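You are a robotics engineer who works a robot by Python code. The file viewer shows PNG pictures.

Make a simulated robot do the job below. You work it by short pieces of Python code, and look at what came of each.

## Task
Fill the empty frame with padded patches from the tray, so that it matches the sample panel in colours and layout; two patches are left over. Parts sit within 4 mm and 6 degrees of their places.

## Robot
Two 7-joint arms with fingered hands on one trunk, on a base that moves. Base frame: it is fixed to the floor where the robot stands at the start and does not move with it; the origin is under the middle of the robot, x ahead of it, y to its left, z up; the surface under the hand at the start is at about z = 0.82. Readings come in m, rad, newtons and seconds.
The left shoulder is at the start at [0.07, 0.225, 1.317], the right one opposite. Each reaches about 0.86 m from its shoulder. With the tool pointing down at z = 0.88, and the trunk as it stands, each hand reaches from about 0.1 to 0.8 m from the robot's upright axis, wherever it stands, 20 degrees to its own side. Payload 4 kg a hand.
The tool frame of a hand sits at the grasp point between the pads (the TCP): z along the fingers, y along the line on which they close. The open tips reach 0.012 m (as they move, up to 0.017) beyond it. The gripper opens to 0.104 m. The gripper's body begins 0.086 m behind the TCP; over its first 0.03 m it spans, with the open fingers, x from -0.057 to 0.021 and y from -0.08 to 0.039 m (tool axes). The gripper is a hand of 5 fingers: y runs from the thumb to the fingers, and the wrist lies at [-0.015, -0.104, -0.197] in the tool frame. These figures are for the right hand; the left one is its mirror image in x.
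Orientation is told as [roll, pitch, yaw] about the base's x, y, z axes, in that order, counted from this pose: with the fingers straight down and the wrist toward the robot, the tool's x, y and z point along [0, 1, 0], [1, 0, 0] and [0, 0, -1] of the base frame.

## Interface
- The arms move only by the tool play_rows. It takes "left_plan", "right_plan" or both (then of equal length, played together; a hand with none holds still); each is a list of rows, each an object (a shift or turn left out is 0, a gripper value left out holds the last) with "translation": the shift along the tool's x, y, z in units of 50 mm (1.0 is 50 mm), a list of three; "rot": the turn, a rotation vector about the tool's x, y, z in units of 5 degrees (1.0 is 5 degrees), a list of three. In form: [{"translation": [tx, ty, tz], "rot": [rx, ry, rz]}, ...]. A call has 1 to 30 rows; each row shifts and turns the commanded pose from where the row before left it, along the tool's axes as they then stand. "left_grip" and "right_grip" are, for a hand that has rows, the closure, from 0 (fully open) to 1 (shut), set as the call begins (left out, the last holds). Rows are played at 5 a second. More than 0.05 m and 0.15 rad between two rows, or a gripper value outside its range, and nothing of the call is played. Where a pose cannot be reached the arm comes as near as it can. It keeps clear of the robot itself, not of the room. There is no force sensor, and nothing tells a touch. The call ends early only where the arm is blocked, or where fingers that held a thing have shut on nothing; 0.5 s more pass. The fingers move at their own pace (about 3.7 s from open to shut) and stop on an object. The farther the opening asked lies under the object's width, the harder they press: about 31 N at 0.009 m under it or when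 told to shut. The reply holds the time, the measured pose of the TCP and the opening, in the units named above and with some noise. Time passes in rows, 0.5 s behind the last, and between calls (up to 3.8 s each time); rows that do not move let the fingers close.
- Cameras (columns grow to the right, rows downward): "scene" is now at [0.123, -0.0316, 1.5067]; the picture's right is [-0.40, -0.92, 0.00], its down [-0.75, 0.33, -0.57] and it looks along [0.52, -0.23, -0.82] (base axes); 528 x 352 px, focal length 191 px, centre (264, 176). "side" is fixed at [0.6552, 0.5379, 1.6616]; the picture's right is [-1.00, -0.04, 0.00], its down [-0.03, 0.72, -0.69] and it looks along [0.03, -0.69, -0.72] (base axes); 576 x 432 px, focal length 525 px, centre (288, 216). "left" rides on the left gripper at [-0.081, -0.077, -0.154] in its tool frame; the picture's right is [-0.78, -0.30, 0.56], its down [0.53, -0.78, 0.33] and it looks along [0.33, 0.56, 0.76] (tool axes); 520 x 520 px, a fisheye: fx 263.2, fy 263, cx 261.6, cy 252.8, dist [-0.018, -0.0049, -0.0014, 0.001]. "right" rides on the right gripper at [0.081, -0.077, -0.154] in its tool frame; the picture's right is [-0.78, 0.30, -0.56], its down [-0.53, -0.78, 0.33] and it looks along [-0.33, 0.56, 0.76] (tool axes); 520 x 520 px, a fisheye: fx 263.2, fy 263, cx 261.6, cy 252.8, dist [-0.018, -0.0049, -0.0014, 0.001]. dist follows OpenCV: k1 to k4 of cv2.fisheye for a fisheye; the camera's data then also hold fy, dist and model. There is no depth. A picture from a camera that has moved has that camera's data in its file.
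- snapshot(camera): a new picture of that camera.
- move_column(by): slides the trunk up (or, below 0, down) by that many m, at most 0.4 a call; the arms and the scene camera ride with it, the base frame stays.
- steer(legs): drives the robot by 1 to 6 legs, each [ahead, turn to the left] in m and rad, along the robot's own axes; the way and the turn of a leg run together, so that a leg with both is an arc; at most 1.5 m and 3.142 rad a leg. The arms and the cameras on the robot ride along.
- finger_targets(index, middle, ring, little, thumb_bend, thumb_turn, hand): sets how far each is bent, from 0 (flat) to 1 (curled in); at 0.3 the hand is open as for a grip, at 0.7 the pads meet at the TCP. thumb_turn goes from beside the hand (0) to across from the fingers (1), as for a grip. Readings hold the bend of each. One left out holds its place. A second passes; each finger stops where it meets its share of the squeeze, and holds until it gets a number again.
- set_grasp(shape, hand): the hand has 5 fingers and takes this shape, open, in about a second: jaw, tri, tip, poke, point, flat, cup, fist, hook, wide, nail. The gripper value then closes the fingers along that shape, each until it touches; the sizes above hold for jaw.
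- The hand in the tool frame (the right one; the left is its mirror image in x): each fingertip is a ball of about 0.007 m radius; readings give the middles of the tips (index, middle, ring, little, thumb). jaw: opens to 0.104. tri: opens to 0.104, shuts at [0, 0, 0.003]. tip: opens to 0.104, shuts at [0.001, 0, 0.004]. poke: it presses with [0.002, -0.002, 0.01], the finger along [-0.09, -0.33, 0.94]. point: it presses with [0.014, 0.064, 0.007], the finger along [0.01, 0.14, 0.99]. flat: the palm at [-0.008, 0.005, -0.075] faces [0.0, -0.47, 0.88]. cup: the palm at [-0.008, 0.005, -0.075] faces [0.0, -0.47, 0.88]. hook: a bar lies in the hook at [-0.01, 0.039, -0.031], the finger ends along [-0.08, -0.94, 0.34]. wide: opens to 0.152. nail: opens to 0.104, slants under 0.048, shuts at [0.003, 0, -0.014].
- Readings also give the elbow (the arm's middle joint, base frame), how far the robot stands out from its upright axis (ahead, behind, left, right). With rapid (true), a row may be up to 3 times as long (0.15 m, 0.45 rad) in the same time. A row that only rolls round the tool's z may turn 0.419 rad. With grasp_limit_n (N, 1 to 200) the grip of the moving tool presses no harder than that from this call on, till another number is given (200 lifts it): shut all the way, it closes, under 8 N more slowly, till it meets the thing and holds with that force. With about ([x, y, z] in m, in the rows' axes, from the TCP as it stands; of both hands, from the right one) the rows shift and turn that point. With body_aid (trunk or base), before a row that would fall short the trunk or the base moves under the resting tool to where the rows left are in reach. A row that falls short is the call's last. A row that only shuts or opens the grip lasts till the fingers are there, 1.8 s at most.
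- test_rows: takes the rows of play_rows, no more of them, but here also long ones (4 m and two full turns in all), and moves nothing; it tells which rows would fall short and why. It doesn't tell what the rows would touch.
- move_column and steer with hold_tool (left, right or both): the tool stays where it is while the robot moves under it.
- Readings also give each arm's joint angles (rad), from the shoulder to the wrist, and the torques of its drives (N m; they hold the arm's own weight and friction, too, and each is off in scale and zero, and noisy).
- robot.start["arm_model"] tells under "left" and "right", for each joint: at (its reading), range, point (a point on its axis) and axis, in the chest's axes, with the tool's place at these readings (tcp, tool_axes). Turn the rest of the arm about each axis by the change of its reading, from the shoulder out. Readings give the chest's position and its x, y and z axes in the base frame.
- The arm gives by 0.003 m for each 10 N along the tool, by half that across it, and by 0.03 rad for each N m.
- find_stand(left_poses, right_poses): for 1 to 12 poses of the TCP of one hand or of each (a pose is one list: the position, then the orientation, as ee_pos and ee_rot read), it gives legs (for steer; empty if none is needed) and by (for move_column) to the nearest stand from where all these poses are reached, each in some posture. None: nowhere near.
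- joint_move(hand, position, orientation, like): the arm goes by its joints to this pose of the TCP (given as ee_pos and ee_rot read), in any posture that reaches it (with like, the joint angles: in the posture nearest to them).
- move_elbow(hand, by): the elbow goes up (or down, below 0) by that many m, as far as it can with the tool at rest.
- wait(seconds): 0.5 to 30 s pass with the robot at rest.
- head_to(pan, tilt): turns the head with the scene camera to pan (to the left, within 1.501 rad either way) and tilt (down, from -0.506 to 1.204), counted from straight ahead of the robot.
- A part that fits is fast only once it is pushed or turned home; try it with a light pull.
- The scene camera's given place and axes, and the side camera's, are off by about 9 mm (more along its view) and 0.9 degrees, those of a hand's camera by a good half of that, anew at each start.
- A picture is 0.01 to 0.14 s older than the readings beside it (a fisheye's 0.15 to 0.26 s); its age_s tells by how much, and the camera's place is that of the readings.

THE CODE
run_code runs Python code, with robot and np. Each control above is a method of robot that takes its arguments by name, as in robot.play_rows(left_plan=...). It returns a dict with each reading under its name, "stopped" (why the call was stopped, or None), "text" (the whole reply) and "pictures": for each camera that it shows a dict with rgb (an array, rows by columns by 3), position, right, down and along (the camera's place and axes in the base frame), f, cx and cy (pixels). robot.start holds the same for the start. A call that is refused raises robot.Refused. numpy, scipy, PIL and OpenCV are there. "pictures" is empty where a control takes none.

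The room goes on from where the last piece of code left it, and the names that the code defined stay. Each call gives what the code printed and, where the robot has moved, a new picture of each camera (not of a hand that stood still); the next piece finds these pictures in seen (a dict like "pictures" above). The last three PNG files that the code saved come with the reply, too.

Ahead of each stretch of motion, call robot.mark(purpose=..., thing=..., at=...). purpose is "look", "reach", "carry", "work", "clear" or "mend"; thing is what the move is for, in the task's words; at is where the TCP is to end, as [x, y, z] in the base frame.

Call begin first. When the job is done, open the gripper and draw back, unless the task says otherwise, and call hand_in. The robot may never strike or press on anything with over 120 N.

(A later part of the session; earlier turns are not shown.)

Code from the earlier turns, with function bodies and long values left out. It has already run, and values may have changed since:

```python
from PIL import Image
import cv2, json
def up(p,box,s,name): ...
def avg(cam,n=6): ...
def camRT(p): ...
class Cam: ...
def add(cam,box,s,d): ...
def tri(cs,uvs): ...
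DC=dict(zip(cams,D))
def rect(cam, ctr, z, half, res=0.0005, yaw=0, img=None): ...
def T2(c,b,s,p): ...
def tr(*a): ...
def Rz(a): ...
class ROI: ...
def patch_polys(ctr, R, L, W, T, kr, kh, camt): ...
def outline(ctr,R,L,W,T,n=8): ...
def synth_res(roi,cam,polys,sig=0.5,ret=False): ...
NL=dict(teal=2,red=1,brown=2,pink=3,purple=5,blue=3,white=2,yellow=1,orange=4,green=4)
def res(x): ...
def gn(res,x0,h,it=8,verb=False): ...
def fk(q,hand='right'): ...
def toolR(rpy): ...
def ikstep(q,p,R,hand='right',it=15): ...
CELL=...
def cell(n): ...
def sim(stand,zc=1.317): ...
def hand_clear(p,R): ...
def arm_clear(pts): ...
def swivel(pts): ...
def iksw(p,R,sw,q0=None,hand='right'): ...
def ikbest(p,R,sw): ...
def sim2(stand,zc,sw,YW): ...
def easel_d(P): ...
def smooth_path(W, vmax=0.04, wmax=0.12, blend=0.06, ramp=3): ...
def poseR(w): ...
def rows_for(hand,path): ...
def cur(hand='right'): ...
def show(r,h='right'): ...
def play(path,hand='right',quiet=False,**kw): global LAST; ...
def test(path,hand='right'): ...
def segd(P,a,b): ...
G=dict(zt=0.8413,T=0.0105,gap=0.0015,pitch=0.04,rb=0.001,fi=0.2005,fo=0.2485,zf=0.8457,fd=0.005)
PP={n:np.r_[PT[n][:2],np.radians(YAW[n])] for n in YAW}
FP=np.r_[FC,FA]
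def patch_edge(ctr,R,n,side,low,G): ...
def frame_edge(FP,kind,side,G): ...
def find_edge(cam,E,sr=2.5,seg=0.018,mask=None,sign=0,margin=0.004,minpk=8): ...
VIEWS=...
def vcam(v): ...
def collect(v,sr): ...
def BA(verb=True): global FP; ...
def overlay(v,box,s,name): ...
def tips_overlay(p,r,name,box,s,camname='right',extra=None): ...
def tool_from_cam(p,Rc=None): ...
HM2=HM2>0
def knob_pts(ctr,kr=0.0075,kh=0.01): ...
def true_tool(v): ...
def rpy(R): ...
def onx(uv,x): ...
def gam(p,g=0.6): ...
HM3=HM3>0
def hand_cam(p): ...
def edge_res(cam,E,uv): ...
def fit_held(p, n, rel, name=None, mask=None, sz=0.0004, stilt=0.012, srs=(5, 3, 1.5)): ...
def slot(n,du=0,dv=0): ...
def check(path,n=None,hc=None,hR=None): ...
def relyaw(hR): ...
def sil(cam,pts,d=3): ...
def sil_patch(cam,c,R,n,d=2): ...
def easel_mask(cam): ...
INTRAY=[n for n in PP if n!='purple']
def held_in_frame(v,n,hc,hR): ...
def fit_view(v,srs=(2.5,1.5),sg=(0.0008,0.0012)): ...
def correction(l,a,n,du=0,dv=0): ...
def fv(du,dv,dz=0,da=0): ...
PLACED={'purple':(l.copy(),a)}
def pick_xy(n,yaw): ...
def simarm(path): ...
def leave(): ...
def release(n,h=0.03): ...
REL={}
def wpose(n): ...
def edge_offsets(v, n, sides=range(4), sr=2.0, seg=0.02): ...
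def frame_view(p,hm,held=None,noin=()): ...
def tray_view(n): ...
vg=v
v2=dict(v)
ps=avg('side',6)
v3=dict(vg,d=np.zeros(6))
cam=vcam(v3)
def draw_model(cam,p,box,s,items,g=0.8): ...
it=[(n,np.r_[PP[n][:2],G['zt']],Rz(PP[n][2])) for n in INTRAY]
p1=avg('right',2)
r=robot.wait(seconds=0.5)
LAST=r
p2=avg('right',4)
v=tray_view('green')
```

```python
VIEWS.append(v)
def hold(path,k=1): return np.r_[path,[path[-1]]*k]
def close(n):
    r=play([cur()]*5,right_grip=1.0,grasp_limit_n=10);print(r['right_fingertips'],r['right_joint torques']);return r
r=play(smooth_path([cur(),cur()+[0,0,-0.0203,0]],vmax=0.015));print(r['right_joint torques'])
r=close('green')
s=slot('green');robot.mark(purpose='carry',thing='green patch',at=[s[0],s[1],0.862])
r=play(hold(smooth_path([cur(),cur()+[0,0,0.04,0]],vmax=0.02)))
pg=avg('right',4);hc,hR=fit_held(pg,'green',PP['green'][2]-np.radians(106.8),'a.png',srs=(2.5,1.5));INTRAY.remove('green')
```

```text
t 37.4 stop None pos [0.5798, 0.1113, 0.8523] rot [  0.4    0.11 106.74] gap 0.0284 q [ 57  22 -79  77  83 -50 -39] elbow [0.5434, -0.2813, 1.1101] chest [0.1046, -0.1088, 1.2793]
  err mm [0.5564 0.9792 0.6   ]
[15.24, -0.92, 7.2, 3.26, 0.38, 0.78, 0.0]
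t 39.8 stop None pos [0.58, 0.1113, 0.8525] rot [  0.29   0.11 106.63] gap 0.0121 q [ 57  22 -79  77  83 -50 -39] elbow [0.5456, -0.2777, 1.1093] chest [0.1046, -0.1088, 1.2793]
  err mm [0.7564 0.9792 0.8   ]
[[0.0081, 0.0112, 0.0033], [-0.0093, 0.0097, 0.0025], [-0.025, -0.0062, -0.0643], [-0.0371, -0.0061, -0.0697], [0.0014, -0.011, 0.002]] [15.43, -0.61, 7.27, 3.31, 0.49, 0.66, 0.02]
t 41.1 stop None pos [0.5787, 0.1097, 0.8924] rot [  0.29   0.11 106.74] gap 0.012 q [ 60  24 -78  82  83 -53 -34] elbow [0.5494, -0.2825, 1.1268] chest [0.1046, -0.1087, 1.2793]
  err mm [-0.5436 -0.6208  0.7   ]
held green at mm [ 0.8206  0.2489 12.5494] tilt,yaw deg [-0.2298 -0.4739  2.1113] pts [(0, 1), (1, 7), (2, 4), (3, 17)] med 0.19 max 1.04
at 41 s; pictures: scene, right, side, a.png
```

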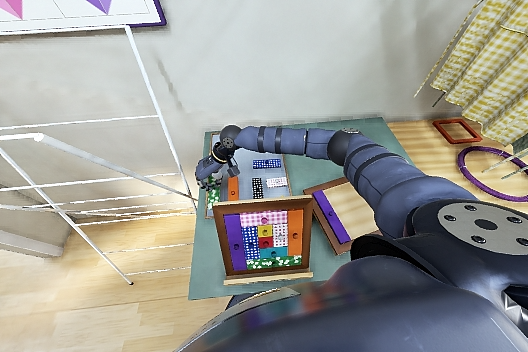

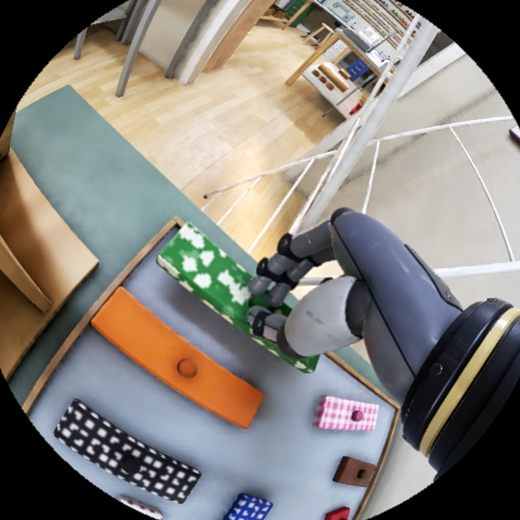

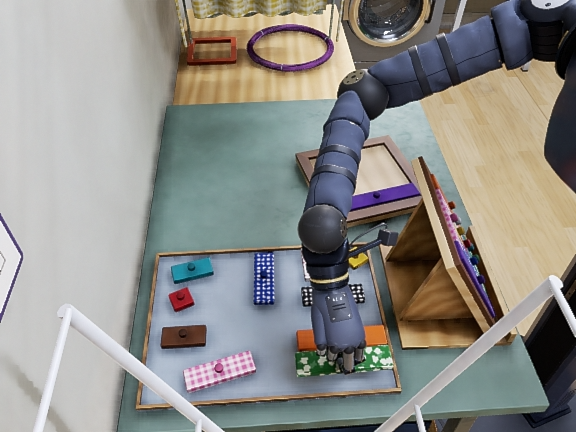

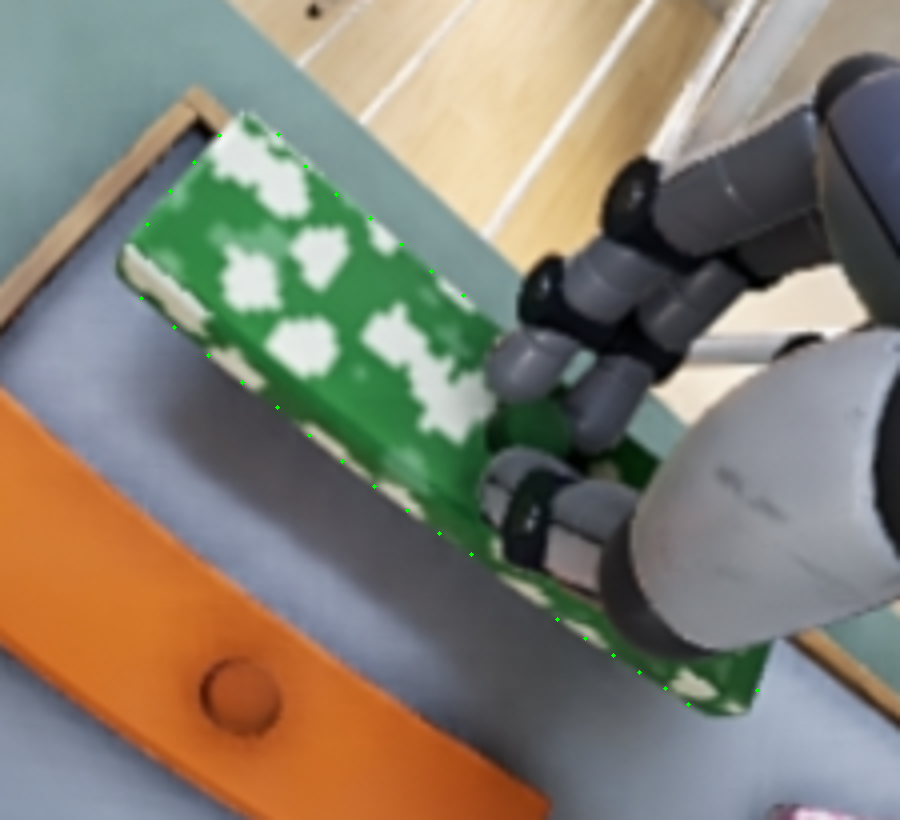

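```python
KN=np.array([0.0004,0.0,0.0126])
hc,hR=fit_held(pg,'green',relyaw(hR),srs=(1.5,1.5))
def place_yaw(n,near):
    y=FP[2]+np.radians(CELL[n][2])-relyaw(hR);per=np.pi/2 if NL[n]==1 else np.pi
    return y+per*np.round((np.radians(near)-y)/per)
def ok(path):
    rows,_=rows_for('right',path[:30]);t=robot.test_rows(right_plan=rows)['text'].split('\n')[0];print(t);return t.startswith('every row')
def carry(n,near,via,du=0,dv=0,zh=0.880,vmax=0.035,zup=0.905):
    yw=place_yaw(n,near);g=np.r_[slot(n,du/1e3,dv/1e3),0]-toolR([0,0,yw])@hc
    path=smooth_path([cur()]+[[a,b,c,np.radians(d)] for a,b,c,d in via]+[[g[0],g[1],zup,yw],[g[0],g[1],zh+0.001,yw]],vmax=vmax,blend=0.1)
    path=hold(np.r_[path,[[g[0],g[1],zh,yw]]]);check(path,n,hc,hR);simarm(path)
    assert min(hand_clear(w[:3],poseR(w)) for w in path)>0.015
    if ok(path): r=play(path);print(r['right_joint torques']);return r
r=carry('green',30,[[0.665,-0.02,0.915,95],[0.64,-0.33,0.915,52]],du=0.4,dv=0)
ph=avg('right',4);hc2,hR2=fit_held(ph,'green',relyaw(hR),'a.png',srs=(1.5,1.5))
v=frame_view(ph,HM3,(hc2,hR2,'green'),noin=[1]);edge_offsets(v,'purple');l,a=held_in_frame(v,'green',hc2,hR2);overlay(v,(80,100,400,420),4,'b.png')
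```

```text
held green at mm [ 0.8636  0.2705 12.5874] tilt,yaw deg [-0.3203 -0.7684 -0.0925] pts [(0, 1), (1, 7), (2, 4), (3, 17)] med 0.19 max 1.08
rows 25 hand-easel 0.053 at row 0 patch-easel 0.049
arm-easel 0.070 end q [  79.  129. -136.  130.   20.  -10.   40.] swivel 131.0 e 0.0
every row is in reach
t 46.2 stop None pos [0.4488, -0.4301, 0.8823] rot [ 0.11 -0.06 28.13] gap 0.0074 q [  78  129 -135  130   22  -10   38] elbow [0.1878, -0.6076, 1.3047] chest [0.1041, -0.1083, 1.2768]
  err mm [-1.5364 -0.5048  2.3   ]
[-3.49, 1.44, 4.79, 2.62, 0.02, 0.81, -0.03]
held green at mm [ 1.1819 -0.4526 12.5623] tilt,yaw deg [-0.3297 -0.6467 -1.0018] pts [(0, 1), (1, 7), (2, 4), (3, 16)] med 0.22 max 1.71
view n 38 med 0.03 d [-0.7  -0.77 -1.19  0.91 -0.23  1.  ]
  purple side 0 [[99.6, 73.3], [99.6, 89.0]]
  purple side 1 [[81.8, 98.8], [63.0, 98.8], [44.3, 98.9], [25.5, 98.9], [6.7, 99.0], [-12.1, 99.0], [-30.8, 99.1], [-49.6, 99.1], [-68.4, 99.2], [-87.3, 99.2]]
green in frame u,v mm [-81.06 -18.78] off slot [-1.45  1.13] top z 0.8698 yaw -1.03 up [0.32 0.47]
at 46 s; pictures: scene, right, side, a.png, b.png
```

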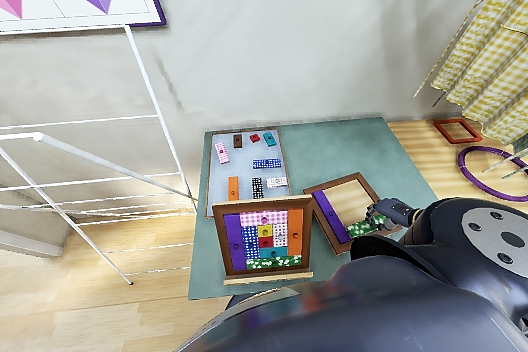

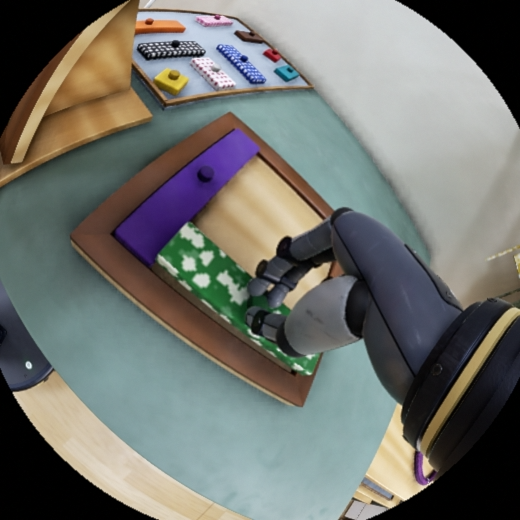

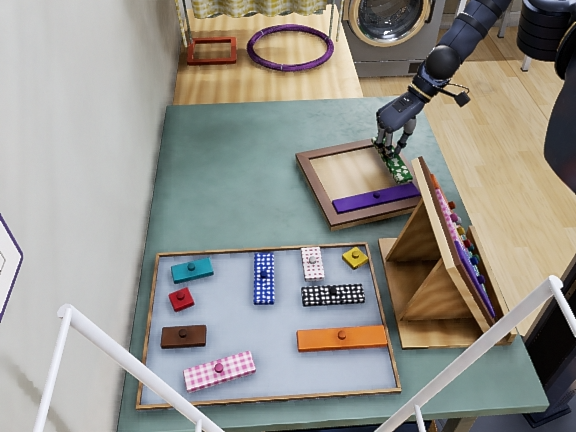

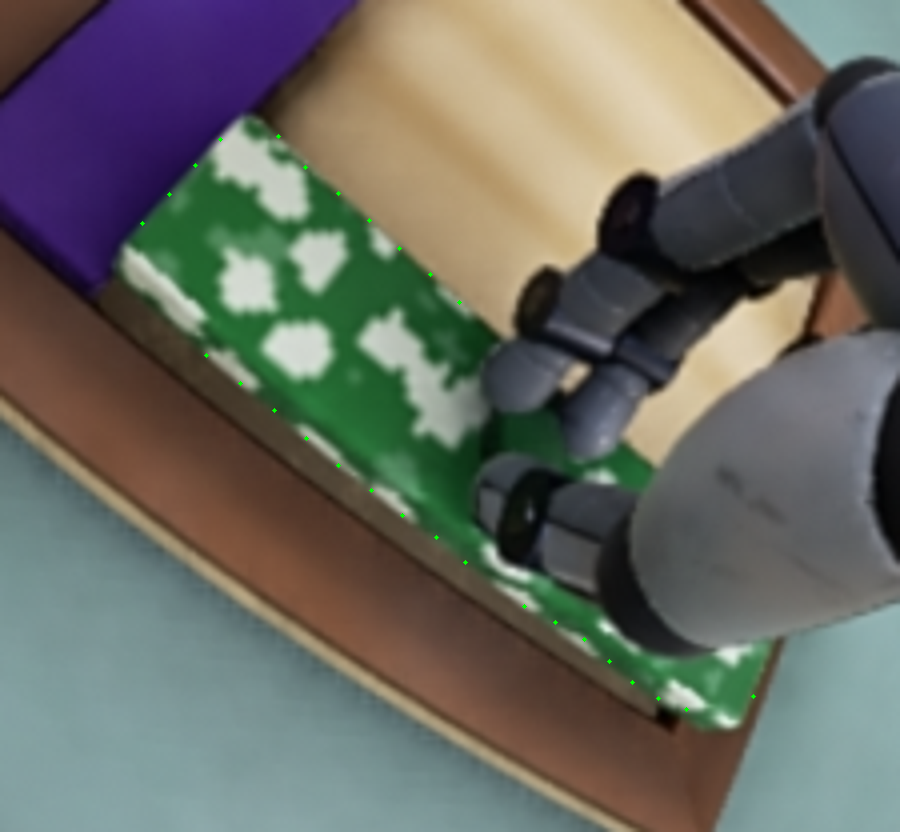

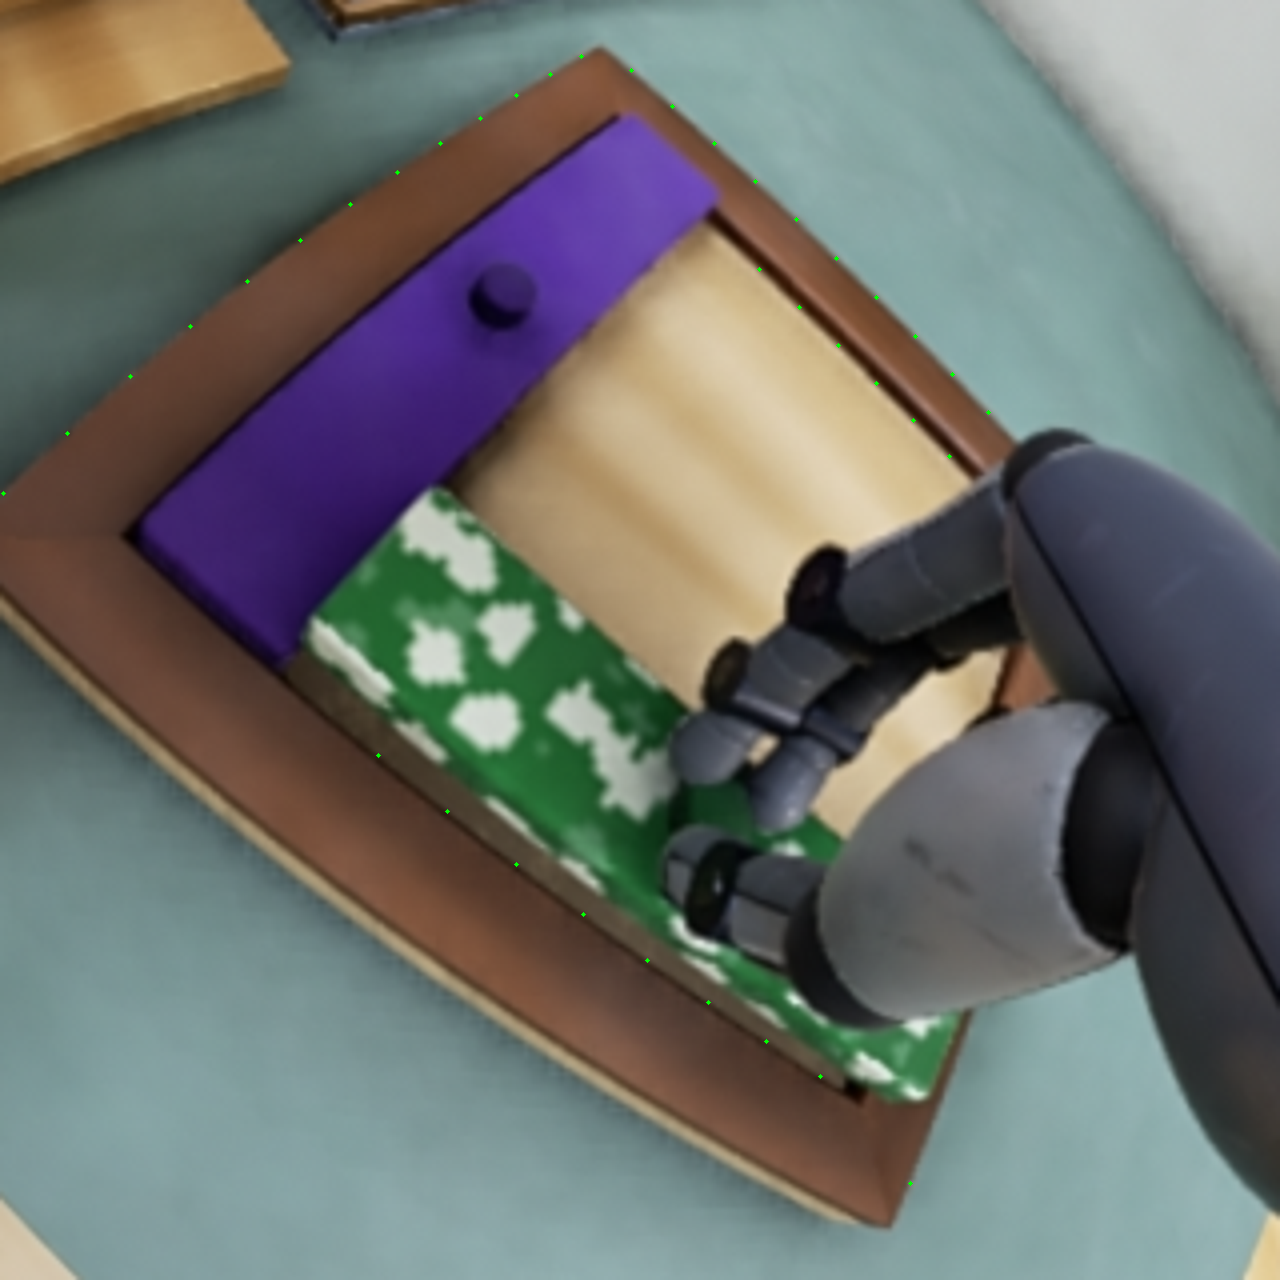

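```python
VIEWS.append(v);BA(False);print({k:round(float(G[k])*1e3,2) for k in G},FP,DC['right']*1e3)
hc,hR=fit_held(ph,'green',relyaw(hR2),srs=(1.5,1.5));l,a=held_in_frame(v,'green',hc,hR);edge_offsets(v,'purple')
d=correction(l,a,'green',0.0004,-0.0002);print(d)
c0=cur();dz=0.8648-l[2];r=play([c0+d+[0,0,dz/2,0],c0+d+[0,0,dz,0],c0+d+[0,0,dz,0]]);print(r['right_joint torques'])
def measure(n,noin,name='a.png',nb=()):
    global hc,hR,l,a,v,ph
    ph=avg('right',4);hc,hR=fit_held(ph,n,relyaw(hR),name,srs=(2,1.5));v=frame_view(ph,HM3,(hc,hR,n),noin=noin)
    for m in nb: edge_offsets(v,m)
    l,a=held_in_frame(v,n,hc,hR)
measure('green',[1])
```

```text
{'zt': 838.64, 'T': 13.61, 'gap': 0.59, 'pitch': 39.92, 'rb': 2.62, 'fi': 200.97, 'fo': 251.32, 'zf': 841.79, 'fd': 7.18} [ 0.5184 -0.3841  0.3479] [-2.7336  0.0936 -1.7898  2.1995  2.2807 -4.2   ]
held green at mm [ 0.6986 -0.7996 12.7645] tilt,yaw deg [-0.4666 -0.5828 -0.0329] pts [(0, 1), (1, 7), (2, 4), (3, 17)] med 0.18 max 1.59
green in frame u,v mm [-81.39 -18.91] off slot [-1.55  1.05] top z 0.8693 yaw -1.2 up [0.46 0.43]
  purple side 0 [[98.6, 73.2], [98.7, 88.8]]
  purple side 1 [[81.9, 98.7], [63.1, 98.8], [44.3, 98.8], [25.5, 98.9], [6.7, 98.9], [-12.2, 99.0], [-31.0, 99.1], [-49.6, 100.7], [-68.7, 99.1], [-87.5, 99.2]]
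[ 0.0023 -0.0005  0.      0.0209]
t 47.0 stop None pos [0.4518, -0.4309, 0.8757] rot [ 0.17  0.11 29.16] gap 0.0074 q [  78  128 -136  129   22   -9   38] elbow [0.1958, -0.609, 1.3025] chest [0.1042, -0.1086, 1.2768]
  err mm [-0.7926 -0.7922  0.1828]
[-2.78, 2.13, 4.47, 2.52, -0.02, 0.77, -0.04]
held green at mm [ 0.7038 -0.7925 12.7843] tilt,yaw deg [-0.4805 -0.5847 -0.0462] pts [(0, 1), (1, 7), (2, 4), (3, 17)] med 0.16 max 1.47
view n 40 med 0.05 d [ 0.87 -0.2   0.04  0.45  1.26  0.87]
green in frame u,v mm [-79.21 -20.03] off slot [ 0.64 -0.07] top z 0.8646 yaw -0.16 up [0.57 0.38]
at 47 s; pictures: scene, right, side, a.png
```

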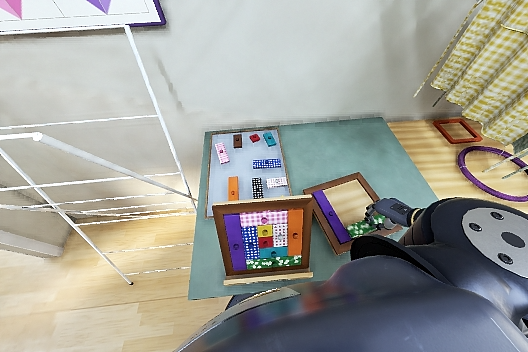

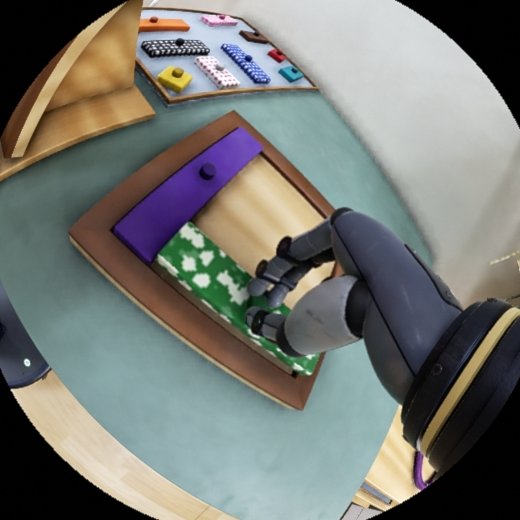

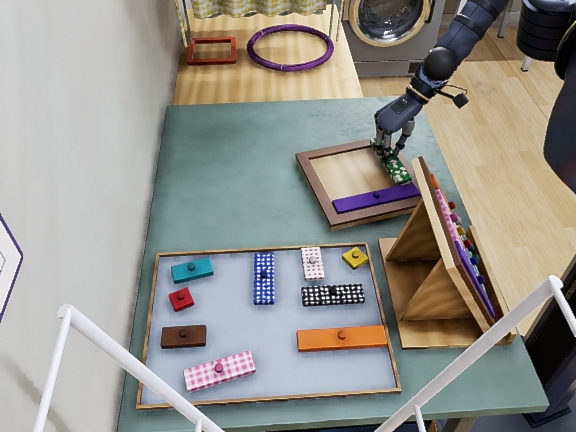

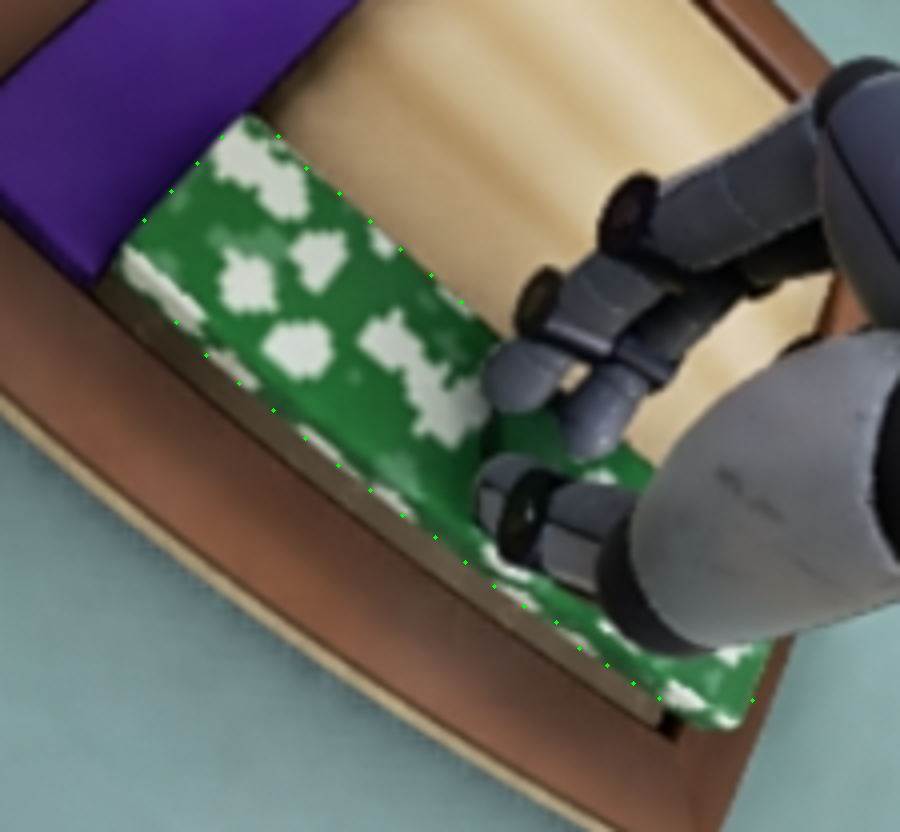

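```python
ZS=G['zf']-G['fd']+G['T'];print(ZS)
def insert(n,du,dv,nu,nv,over=0.6):
    # du,dv: place while going in (mm off the slot); nu,nv: place at the end
    d=correction(l,a,n,du/1e3,dv/1e3);d2=correction(l,a,n,nu/1e3,nv/1e3);c0=cur();H=(l[2]-ZS)*1e3
    Z=lambda h:np.array([0,0,(h-H)/1e3,0])
    r=play([c0+d+Z(min(H,15)),c0+d+Z(11),c0+d+Z(7),c0+d+Z(3),c0+d2+Z(1.8),c0+d2+Z(-over),c0+d2+Z(-over)]);print(r['right_joint torques']);return r
r=insert('green',0.6,-0.1,-1.5,-0.1)
measure('green',[1,2]);up(gam(ph,0.7),(100,190,340,420),5,'b.png')
```

```text
0.8482229287710722
t 48.6 stop None pos [0.4515, -0.4298, 0.8615] rot [ 0.11 -0.23 29.79] gap 0.0089 q [  82  128 -140  127   21   -9   37] elbow [0.19, -0.6097, 1.2885] chest [0.1039, -0.1081, 1.2768]
  err mm [0.9054 1.0661 2.9146]
[-4.44, 1.14, 2.97, 2.28, 0.13, 0.19, -0.03]
held green at mm [ 0.0158 -0.3611 12.3954] tilt,yaw deg [ 0.108  -0.3119 -0.4751] pts [(0, 2), (1, 7), (2, 4), (3, 18)] med 0.16 max 1.23
view n 32 med 0.02 d [ 0.92  1.07  0.76 -0.82  0.63  0.02]
green in frame u,v mm [-80.08 -19.02] off slot [-0.24  0.94] top z 0.8493 yaw -0.16 up [-0.23  0.09]
at 49 s; pictures: scene, right, side, a.png, b.png
```

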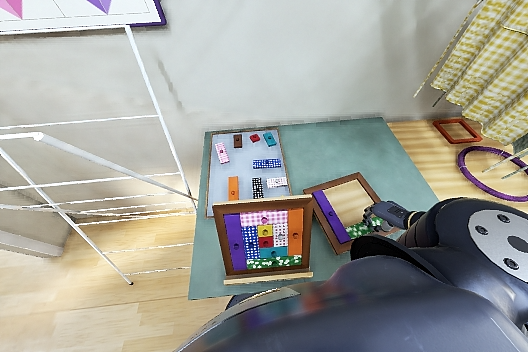

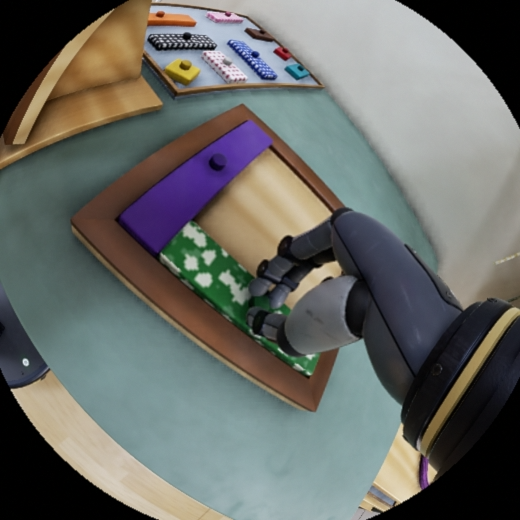

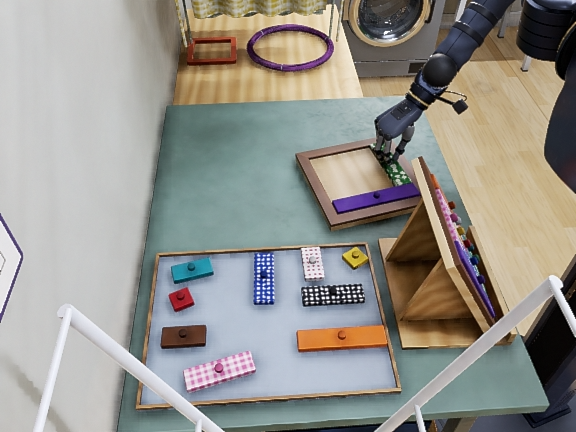

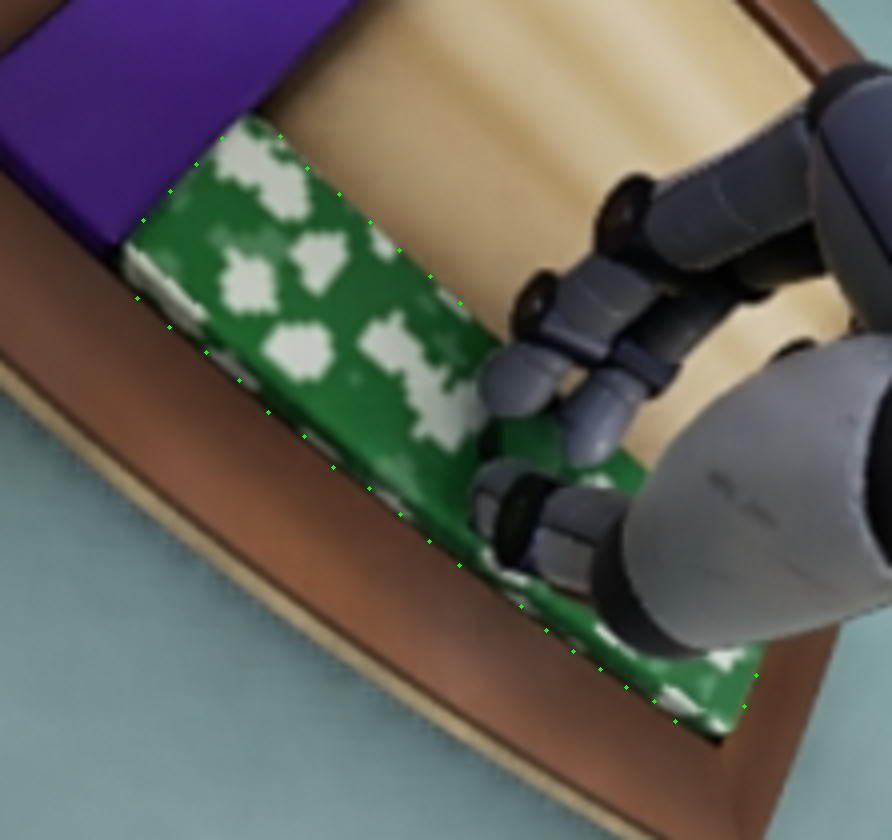

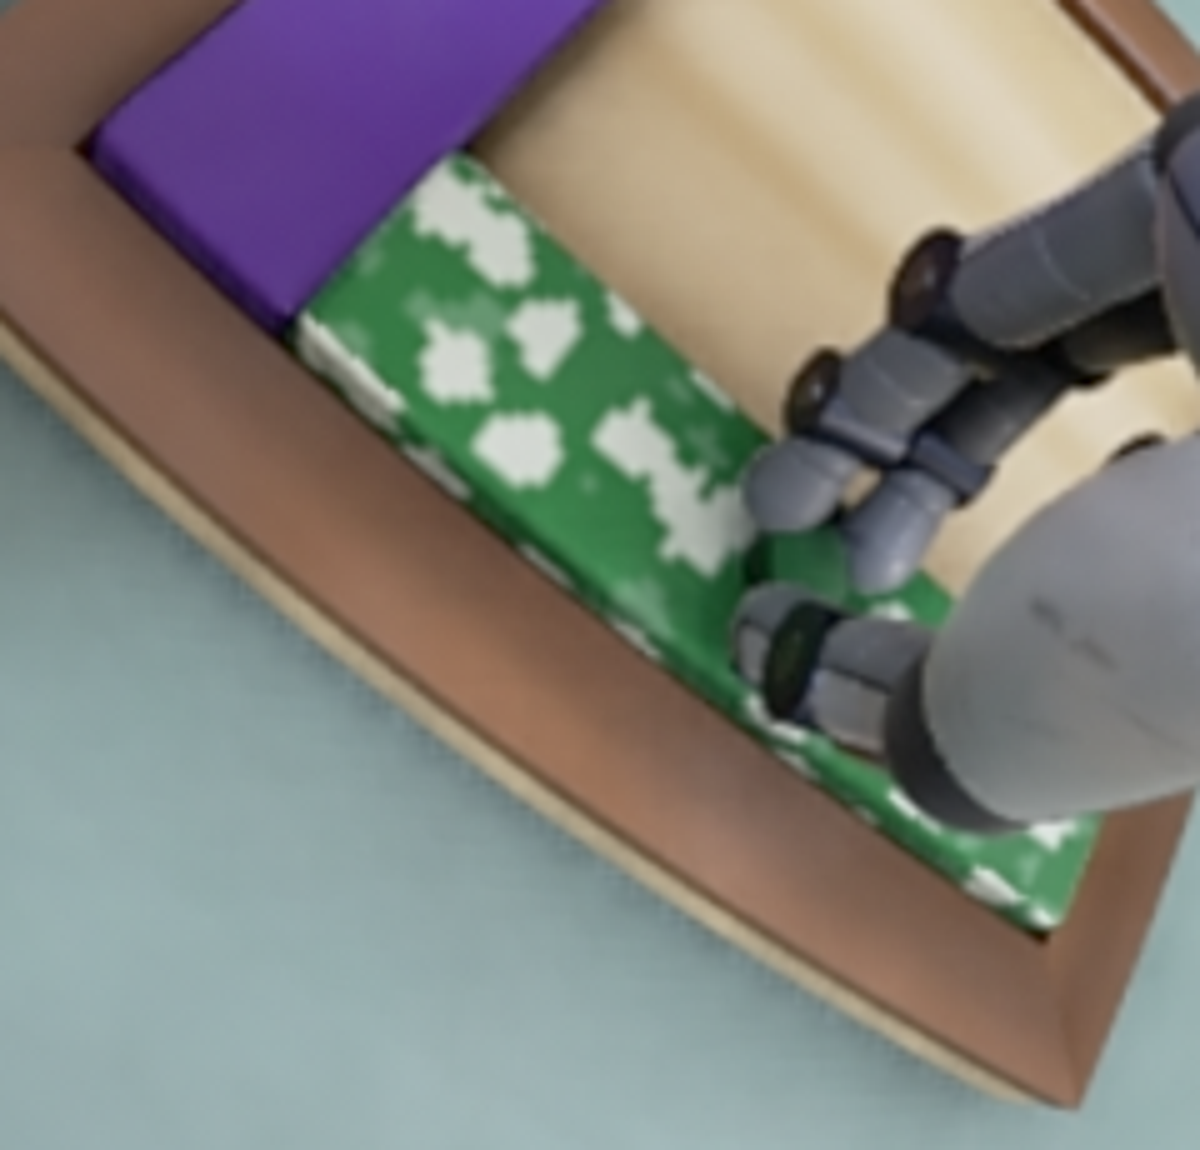

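```python
PLACED['purple']=(np.array([-0.0005,0.080,ZS]),0.0);PLACED['green']=(l.copy(),a);ZS=0.8487
def release(n,h=0.03):
    lv=leave();c=lv[-1];path=np.r_[lv,[c+[0,0,0.008,0],c+[0,0,0.021,0],c+[0,0,h-0.0005,0],c+[0,0,h,0]]]
    robot.mark(purpose='clear',thing=n+' patch',at=path[-1][:3].tolist());r=play(path,right_grip=0.72);REL[n]=avg('right',4);return r
release('green');v=frame_view(REL['green'],HM2,noin=[1,2]);edge_offsets(v,'green');edge_offsets(v,'purple')
up(gam(REL['green'],0.8),(70,100,340,420),4,'a.png')
def reach_path(n,yaw,via,zc=0.8512,zup=0.90):
    y=np.radians(yaw);g=pick_xy(n,y)
    path=smooth_path([cur()]+[[a,b,c,np.radians(d)] for a,b,c,d in via]+[[g[0],g[1],zup,y],[g[0],g[1],zc+0.009,y]],vmax=0.04,blend=0.1)
    return np.r_[path,[[g[0],g[1],zc+0.003,y],[g[0],g[1],zc,y]]]
for yaw in (90,100):
    path=reach_path('orange',yaw,[[0.63,-0.33,0.91,55],[0.645,-0.08,0.91,yaw-6]]);check(path);simarm(path);ok(path)
    s=slot('orange');e=path[-1];p2=smooth_path([e,e+[0,0,0.05,0],[0.62,-0.15,0.91,np.radians(yaw+5)],[s[0],s[1],0.905,np.radians(yaw+13.3)],[s[0],s[1],0.86,np.radians(yaw+13.3)]]);check(p2);simarm(np.r_[path,p2])
```

```text
t 50.2 stop None pos [0.449, -0.4306, 0.8915] rot [ 0.17  0.11 29.62] gap 0.0283 q [  73  129 -131  131   23   -8   38] elbow [0.1942, -0.6043, 1.321] chest [0.1042, -0.1084, 1.2767]
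  err mm [-1.5946  0.2661 -0.0854]
view n 29 med 0.05 d [-0.99  2.46  1.4  -2.36 -0.77 -0.28]
  green side 0 [[-73.3, 59.5], [-88.8, 61.0]]
  green side 3 [[-61.4, -46.6], [-61.5, -27.8], [-61.3, -9.1], [-61.3, 9.6], [-61.4, 28.3], [-60.6, 47.0]]
  purple side 0 [[99.9, 72.2], [99.9, 87.8]]
  purple side 1 [[82.5, 98.7], [63.6, 98.8], [44.8, 98.9], [25.9, 99.0], [7.0, 99.0], [-11.8, 99.0], [-30.7, 99.1], [-49.6, 99.2], [-68.5, 99.4], [-87.4, 99.4]]
rows 21 hand-easel 0.018 at row 16
arm-easel 0.004 end q [ 30.  26. -47.  95.  54. -63. -25.] swivel 46.0 e 0.0
every row is in reach
rows 18 hand-easel 0.018 at row 1
arm-easel 0.004 end q [ -12.   97.  -41.   89.  154.  -50. -127.] swivel 138.0 e 0.0001
rows 21 hand-easel 0.031 at row 16
arm-easel 0.144 end q [-66. 147.  37.  98. 164.  -4. -77.] swivel 132.0 e 0.2165
every row is in reach
rows 18 hand-easel 0.031 at row 1
arm-easel 0.144 end q [ -22.   95.  -27.   86.  146.  -57. -128.] swivel 133.0 e 0.0
at 50 s; pictures: scene, right, side, a.png
```

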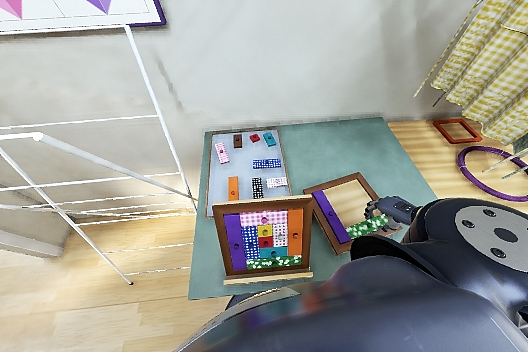

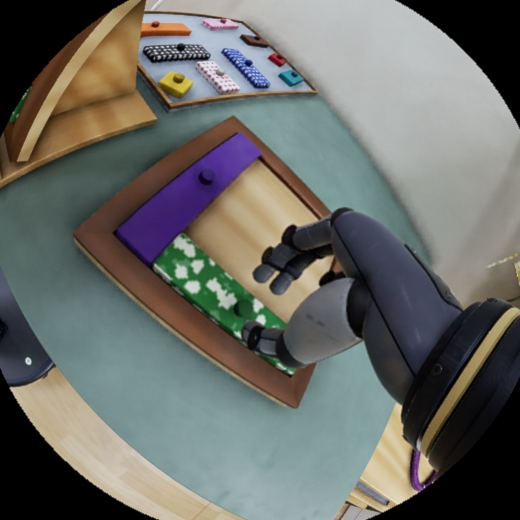

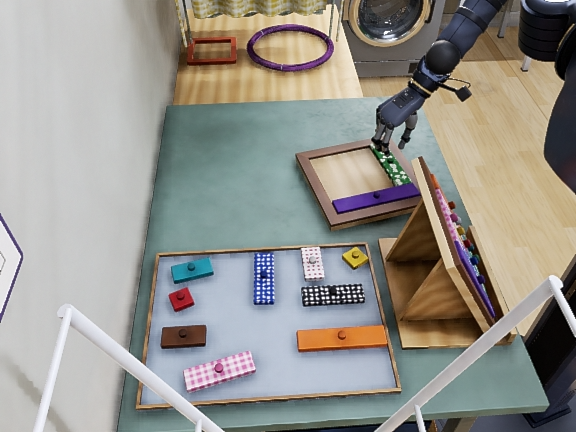

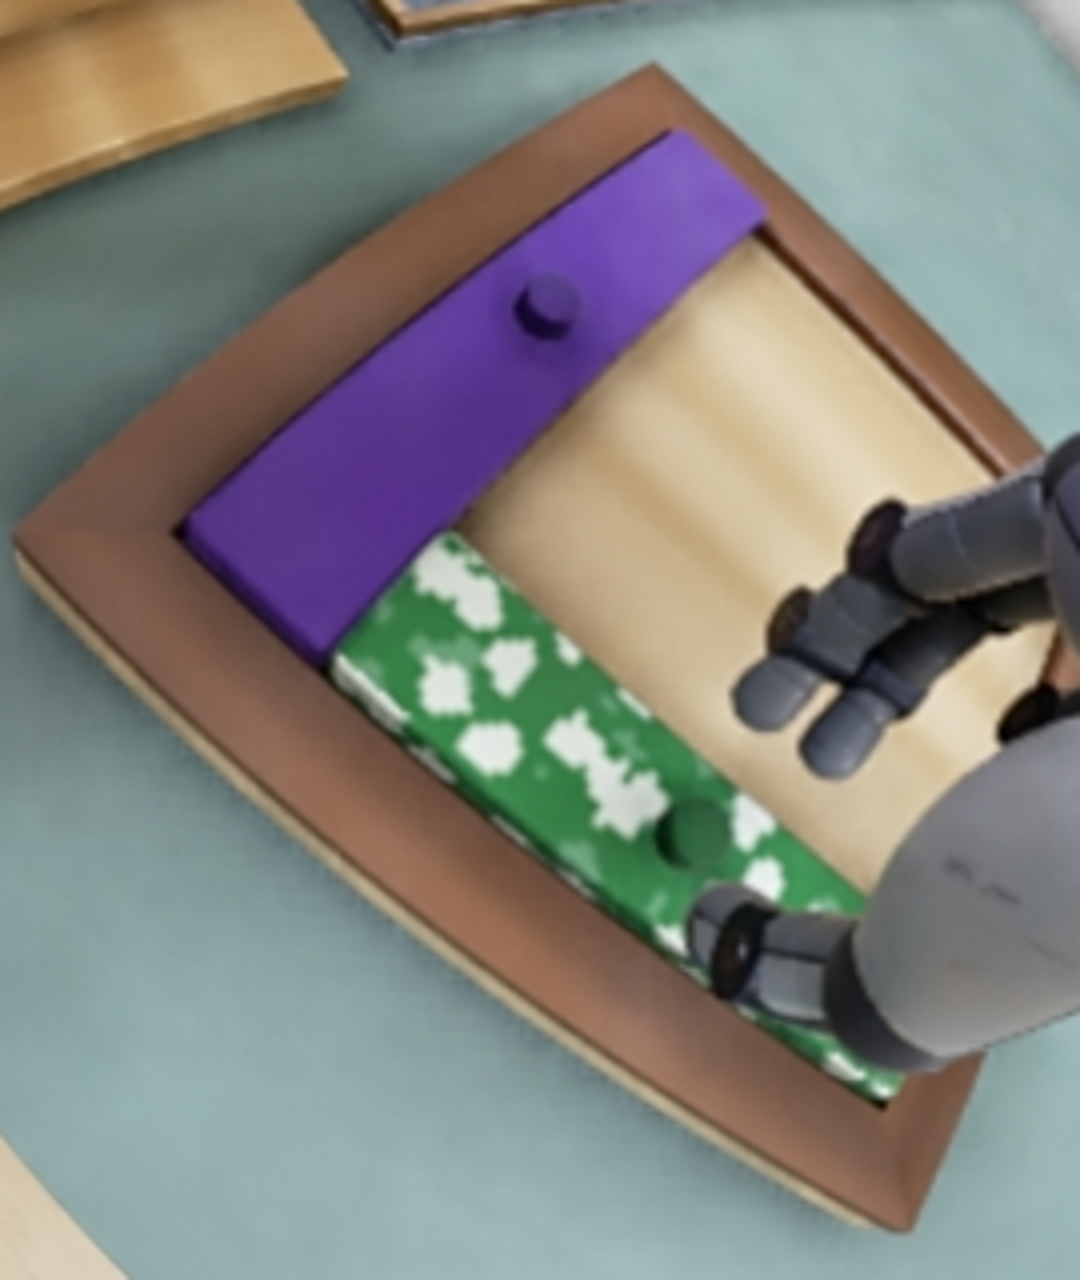

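```python
def simarm(path,verb=False,sub=4,q0=None,p0=None):
    Rb=np.array(LAST['chest axes']).T;tb=np.array(LAST['chest position']);q=np.array(LAST['right_joint angles']) if q0 is None else q0;m=[];w0=cur() if p0 is None else p0;em=0;dq=0
    for w in path:
        qa=q
        for s in np.linspace(0,1,sub+1)[1:]:
            u=w0+(w-w0)*s;q,e=ikstep(q,Rb.T@(u[:3]-tb),Rb.T@poseR(u))
        w0=w;pts=fk(q)[2];m.append(arm_clear(pts@Rb.T+tb));em=max(em,e);dq=max(dq,abs(q-qa).max())
        if verb: print(w.round(3),np.degrees(q).round(),np.degrees(swivel(pts)).round(),(pts[3]@Rb.T+tb).round(3),round(m[-1],3))
    print('arm-easel %.3f'%min(m),'end q',np.degrees(q).round(),'swivel',np.degrees(swivel(pts)).round(),'emax',round(em,4),'max step',np.degrees(dq).round());return q
path=reach_path('orange',100,[[0.63,-0.33,0.91,55],[0.645,-0.08,0.91,94]]);simarm(path,True)
for via in ([[0.63,-0.33,0.885,50],[0.655,-0.08,0.885,92]],[[0.66,-0.36,0.885,50],[0.66,-0.08,0.885,92]],[[0.60,-0.28,0.885,45],[0.655,-0.08,0.885,90]],[[0.64,-0.3,0.88,35],[0.67,-0.08,0.88,85]]):
    path=reach_path('orange',100,via,zup=0.888);check(path);simarm(path)
```

```text
[ 0.458 -0.427  0.892  0.535] [  73.  127. -130.  131.   24.   -9.   38.] 132.0 [ 0.203 -0.609  1.32 ] 0.232
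[ 0.477 -0.416  0.894  0.581] [  71.  123. -126.  130.   26.   -9.   39.] 131.0 [ 0.229 -0.612  1.32 ] 0.224
[ 0.506 -0.4    0.897  0.654] [  65.  116. -118.  128.   30.   -9.   38.] 131.0 [ 0.273 -0.613  1.322] 0.211
[ 0.539 -0.381  0.901  0.735] [  52.  109. -104.  125.   37.   -8.   35.] 131.0 [ 0.32  -0.607  1.327] 0.2
[ 0.572 -0.362  0.904  0.817] [ 29. 104. -78. 122.  52.  -6.  24.] 132.0 [ 0.365 -0.594  1.334] 0.195
[ 0.6   -0.338  0.907  0.91 ] [-11. 106. -39. 118.  76.  -1.   4.] 136.0 [ 0.416 -0.568  1.349] 0.188
[ 0.622 -0.307  0.909  1.013] [-39. 118. -17. 114.  76.   9.  11.] 148.0 [ 0.477 -0.512  1.379] 0.178
[ 0.633 -0.271  0.91   1.119] [-49. 125.  -9. 112.  73.  13.  16.] 152.0 [ 0.51  -0.471  1.387] 0.165
[ 0.636 -0.234  0.91   1.223] [-54. 132.  -3. 111.  72.  14.  19.] 154.0 [ 0.531 -0.436  1.39 ] 0.15
[ 0.638 -0.196  0.91   1.325] [-58. 139.   1. 109.  71.  17.  22.] 157.0 [ 0.548 -0.396  1.392] 0.14
[ 0.64  -0.158  0.91   1.428] [-61. 146.   3. 106.  68.  20.  26.] 160.0 [ 0.561 -0.352  1.394] 0.137
[ 0.64  -0.12   0.91   1.524] [-64. 147.  10. 103.  54.  18.  38.] 155.0 [ 0.567 -0.344  1.383] 0.14
[ 0.635 -0.083  0.909  1.603] [-66. 147.  17. 100.  38.  15.  53.] 149.0 [ 0.57  -0.34   1.373] 0.148
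[ 0.625 -0.047  0.907  1.661] [-66. 147.  23.  99.  24.  13.  66.] 143.0 [ 0.57  -0.338  1.374] 0.163
[ 0.609 -0.013  0.905  1.697] [-66. 147.  28.  99.  14.  11.  76.] 139.0 [ 0.57  -0.336  1.375] 0.169
[0.591 0.02  0.899 1.724] [-66. 147.  32. 100.   5.   8.  86.] 136.0 [ 0.57  -0.335  1.376] 0.174
[0.578 0.044 0.885 1.744] [-66. 147.  34.  99.  -2.   6.  92.] 134.0 [ 0.57  -0.335  1.377] 0.18
[0.577 0.045 0.866 1.745] [-66. 147.  35.  99.  -3.   4.  92.] 133.0 [ 0.57  -0.335  1.377] 0.184
[0.577 0.045 0.86  1.745] [-66. 147.  35.  99.  -1.   4.  90.] 133.0 [ 0.57  -0.335  1.377] 0.185
[0.577 0.045 0.854 1.745] [-66. 147.  35.  98.   1.   4.  87.] 133.0 [ 0.57  -0.335  1.377] 0.186
[0.577 0.045 0.851 1.745] [-66. 147.  35.  98.   4.   4.  84.] 133.0 [ 0.57  -0.335  1.377] 0.187
arm-easel 0.137 end q [-66. 147.  35.  98.   4.   4.  84.] swivel 133.0 emax 0.2146 max step 40.0
rows 20 hand-easel 0.034 at row 15
arm-easel 0.062 end q [ 57.  35. -84.  91.  80. -43. -28.] swivel 81.0 emax 0.0002 max step 21.0
rows 21 hand-easel 0.034 at row 16
arm-easel 0.149 end q [-66. 147.  35.  98.  11.   4.  77.] swivel 134.0 emax 0.214 max step 51.0
rows 20 hand-easel 0.021 at row 8
arm-easel 0.100 end q [  83.   30. -123.   91.  104.  -19.  -29.] swivel 114.0 emax 0.0002 max step 19.0
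rows 22 hand-easel 0.034 at row 17
arm-easel 0.101 end q [  85.   28. -126.   91.  107.  -17.  -31.] swivel 117.0 emax 0.0096 max step 29.0
at 50 s; pictures: none, as the robot has not moved
```

```python
path=reach_path('orange',100,[[0.61,-0.292,0.888,50],[0.655,-0.08,0.888,91]],zup=0.89);check(path);q=simarm(path)
assert np.degrees(swivel(fk(q)[2]))>85 and q[0]>0
def reach(n,path):
    if ok(path):
        robot.mark(purpose='reach',thing=n+' patch',at=path[-1][:3].tolist());r=play(path);print(r['right_joint torques']);return r
r=reach('orange',path);v=tray_view('orange')
```

```text
rows 20 hand-easel 0.033 at row 15
arm-easel 0.087 end q [  72.   34. -105.   91.   90.  -30.  -26.] swivel 98.0 emax 0.0001 max step 11.0
every row is in reach
t 54.4 stop None pos [0.5776, 0.0466, 0.8526] rot [ 0.    0.06 99.98] gap 0.0282 q [  74   34 -108   91   91  -28  -25] elbow [0.574, -0.3295, 1.1931] chest [0.1046, -0.1088, 1.2782]
  err mm [0.1741 1.5763 1.4   ]
[14.82, 0.67, 7.62, 1.76, 0.17, 0.86, 0.02]
view n 43 med 0.24 d [ 1.27 -0.68 -1.19 -1.93  2.12  0.59]
knob in tool [ 0.0602 -1.2326 14.1433] tool yaw [-0.0335  0.0808 99.9173]
at 54 s; pictures: scene, right, side, a.png
```

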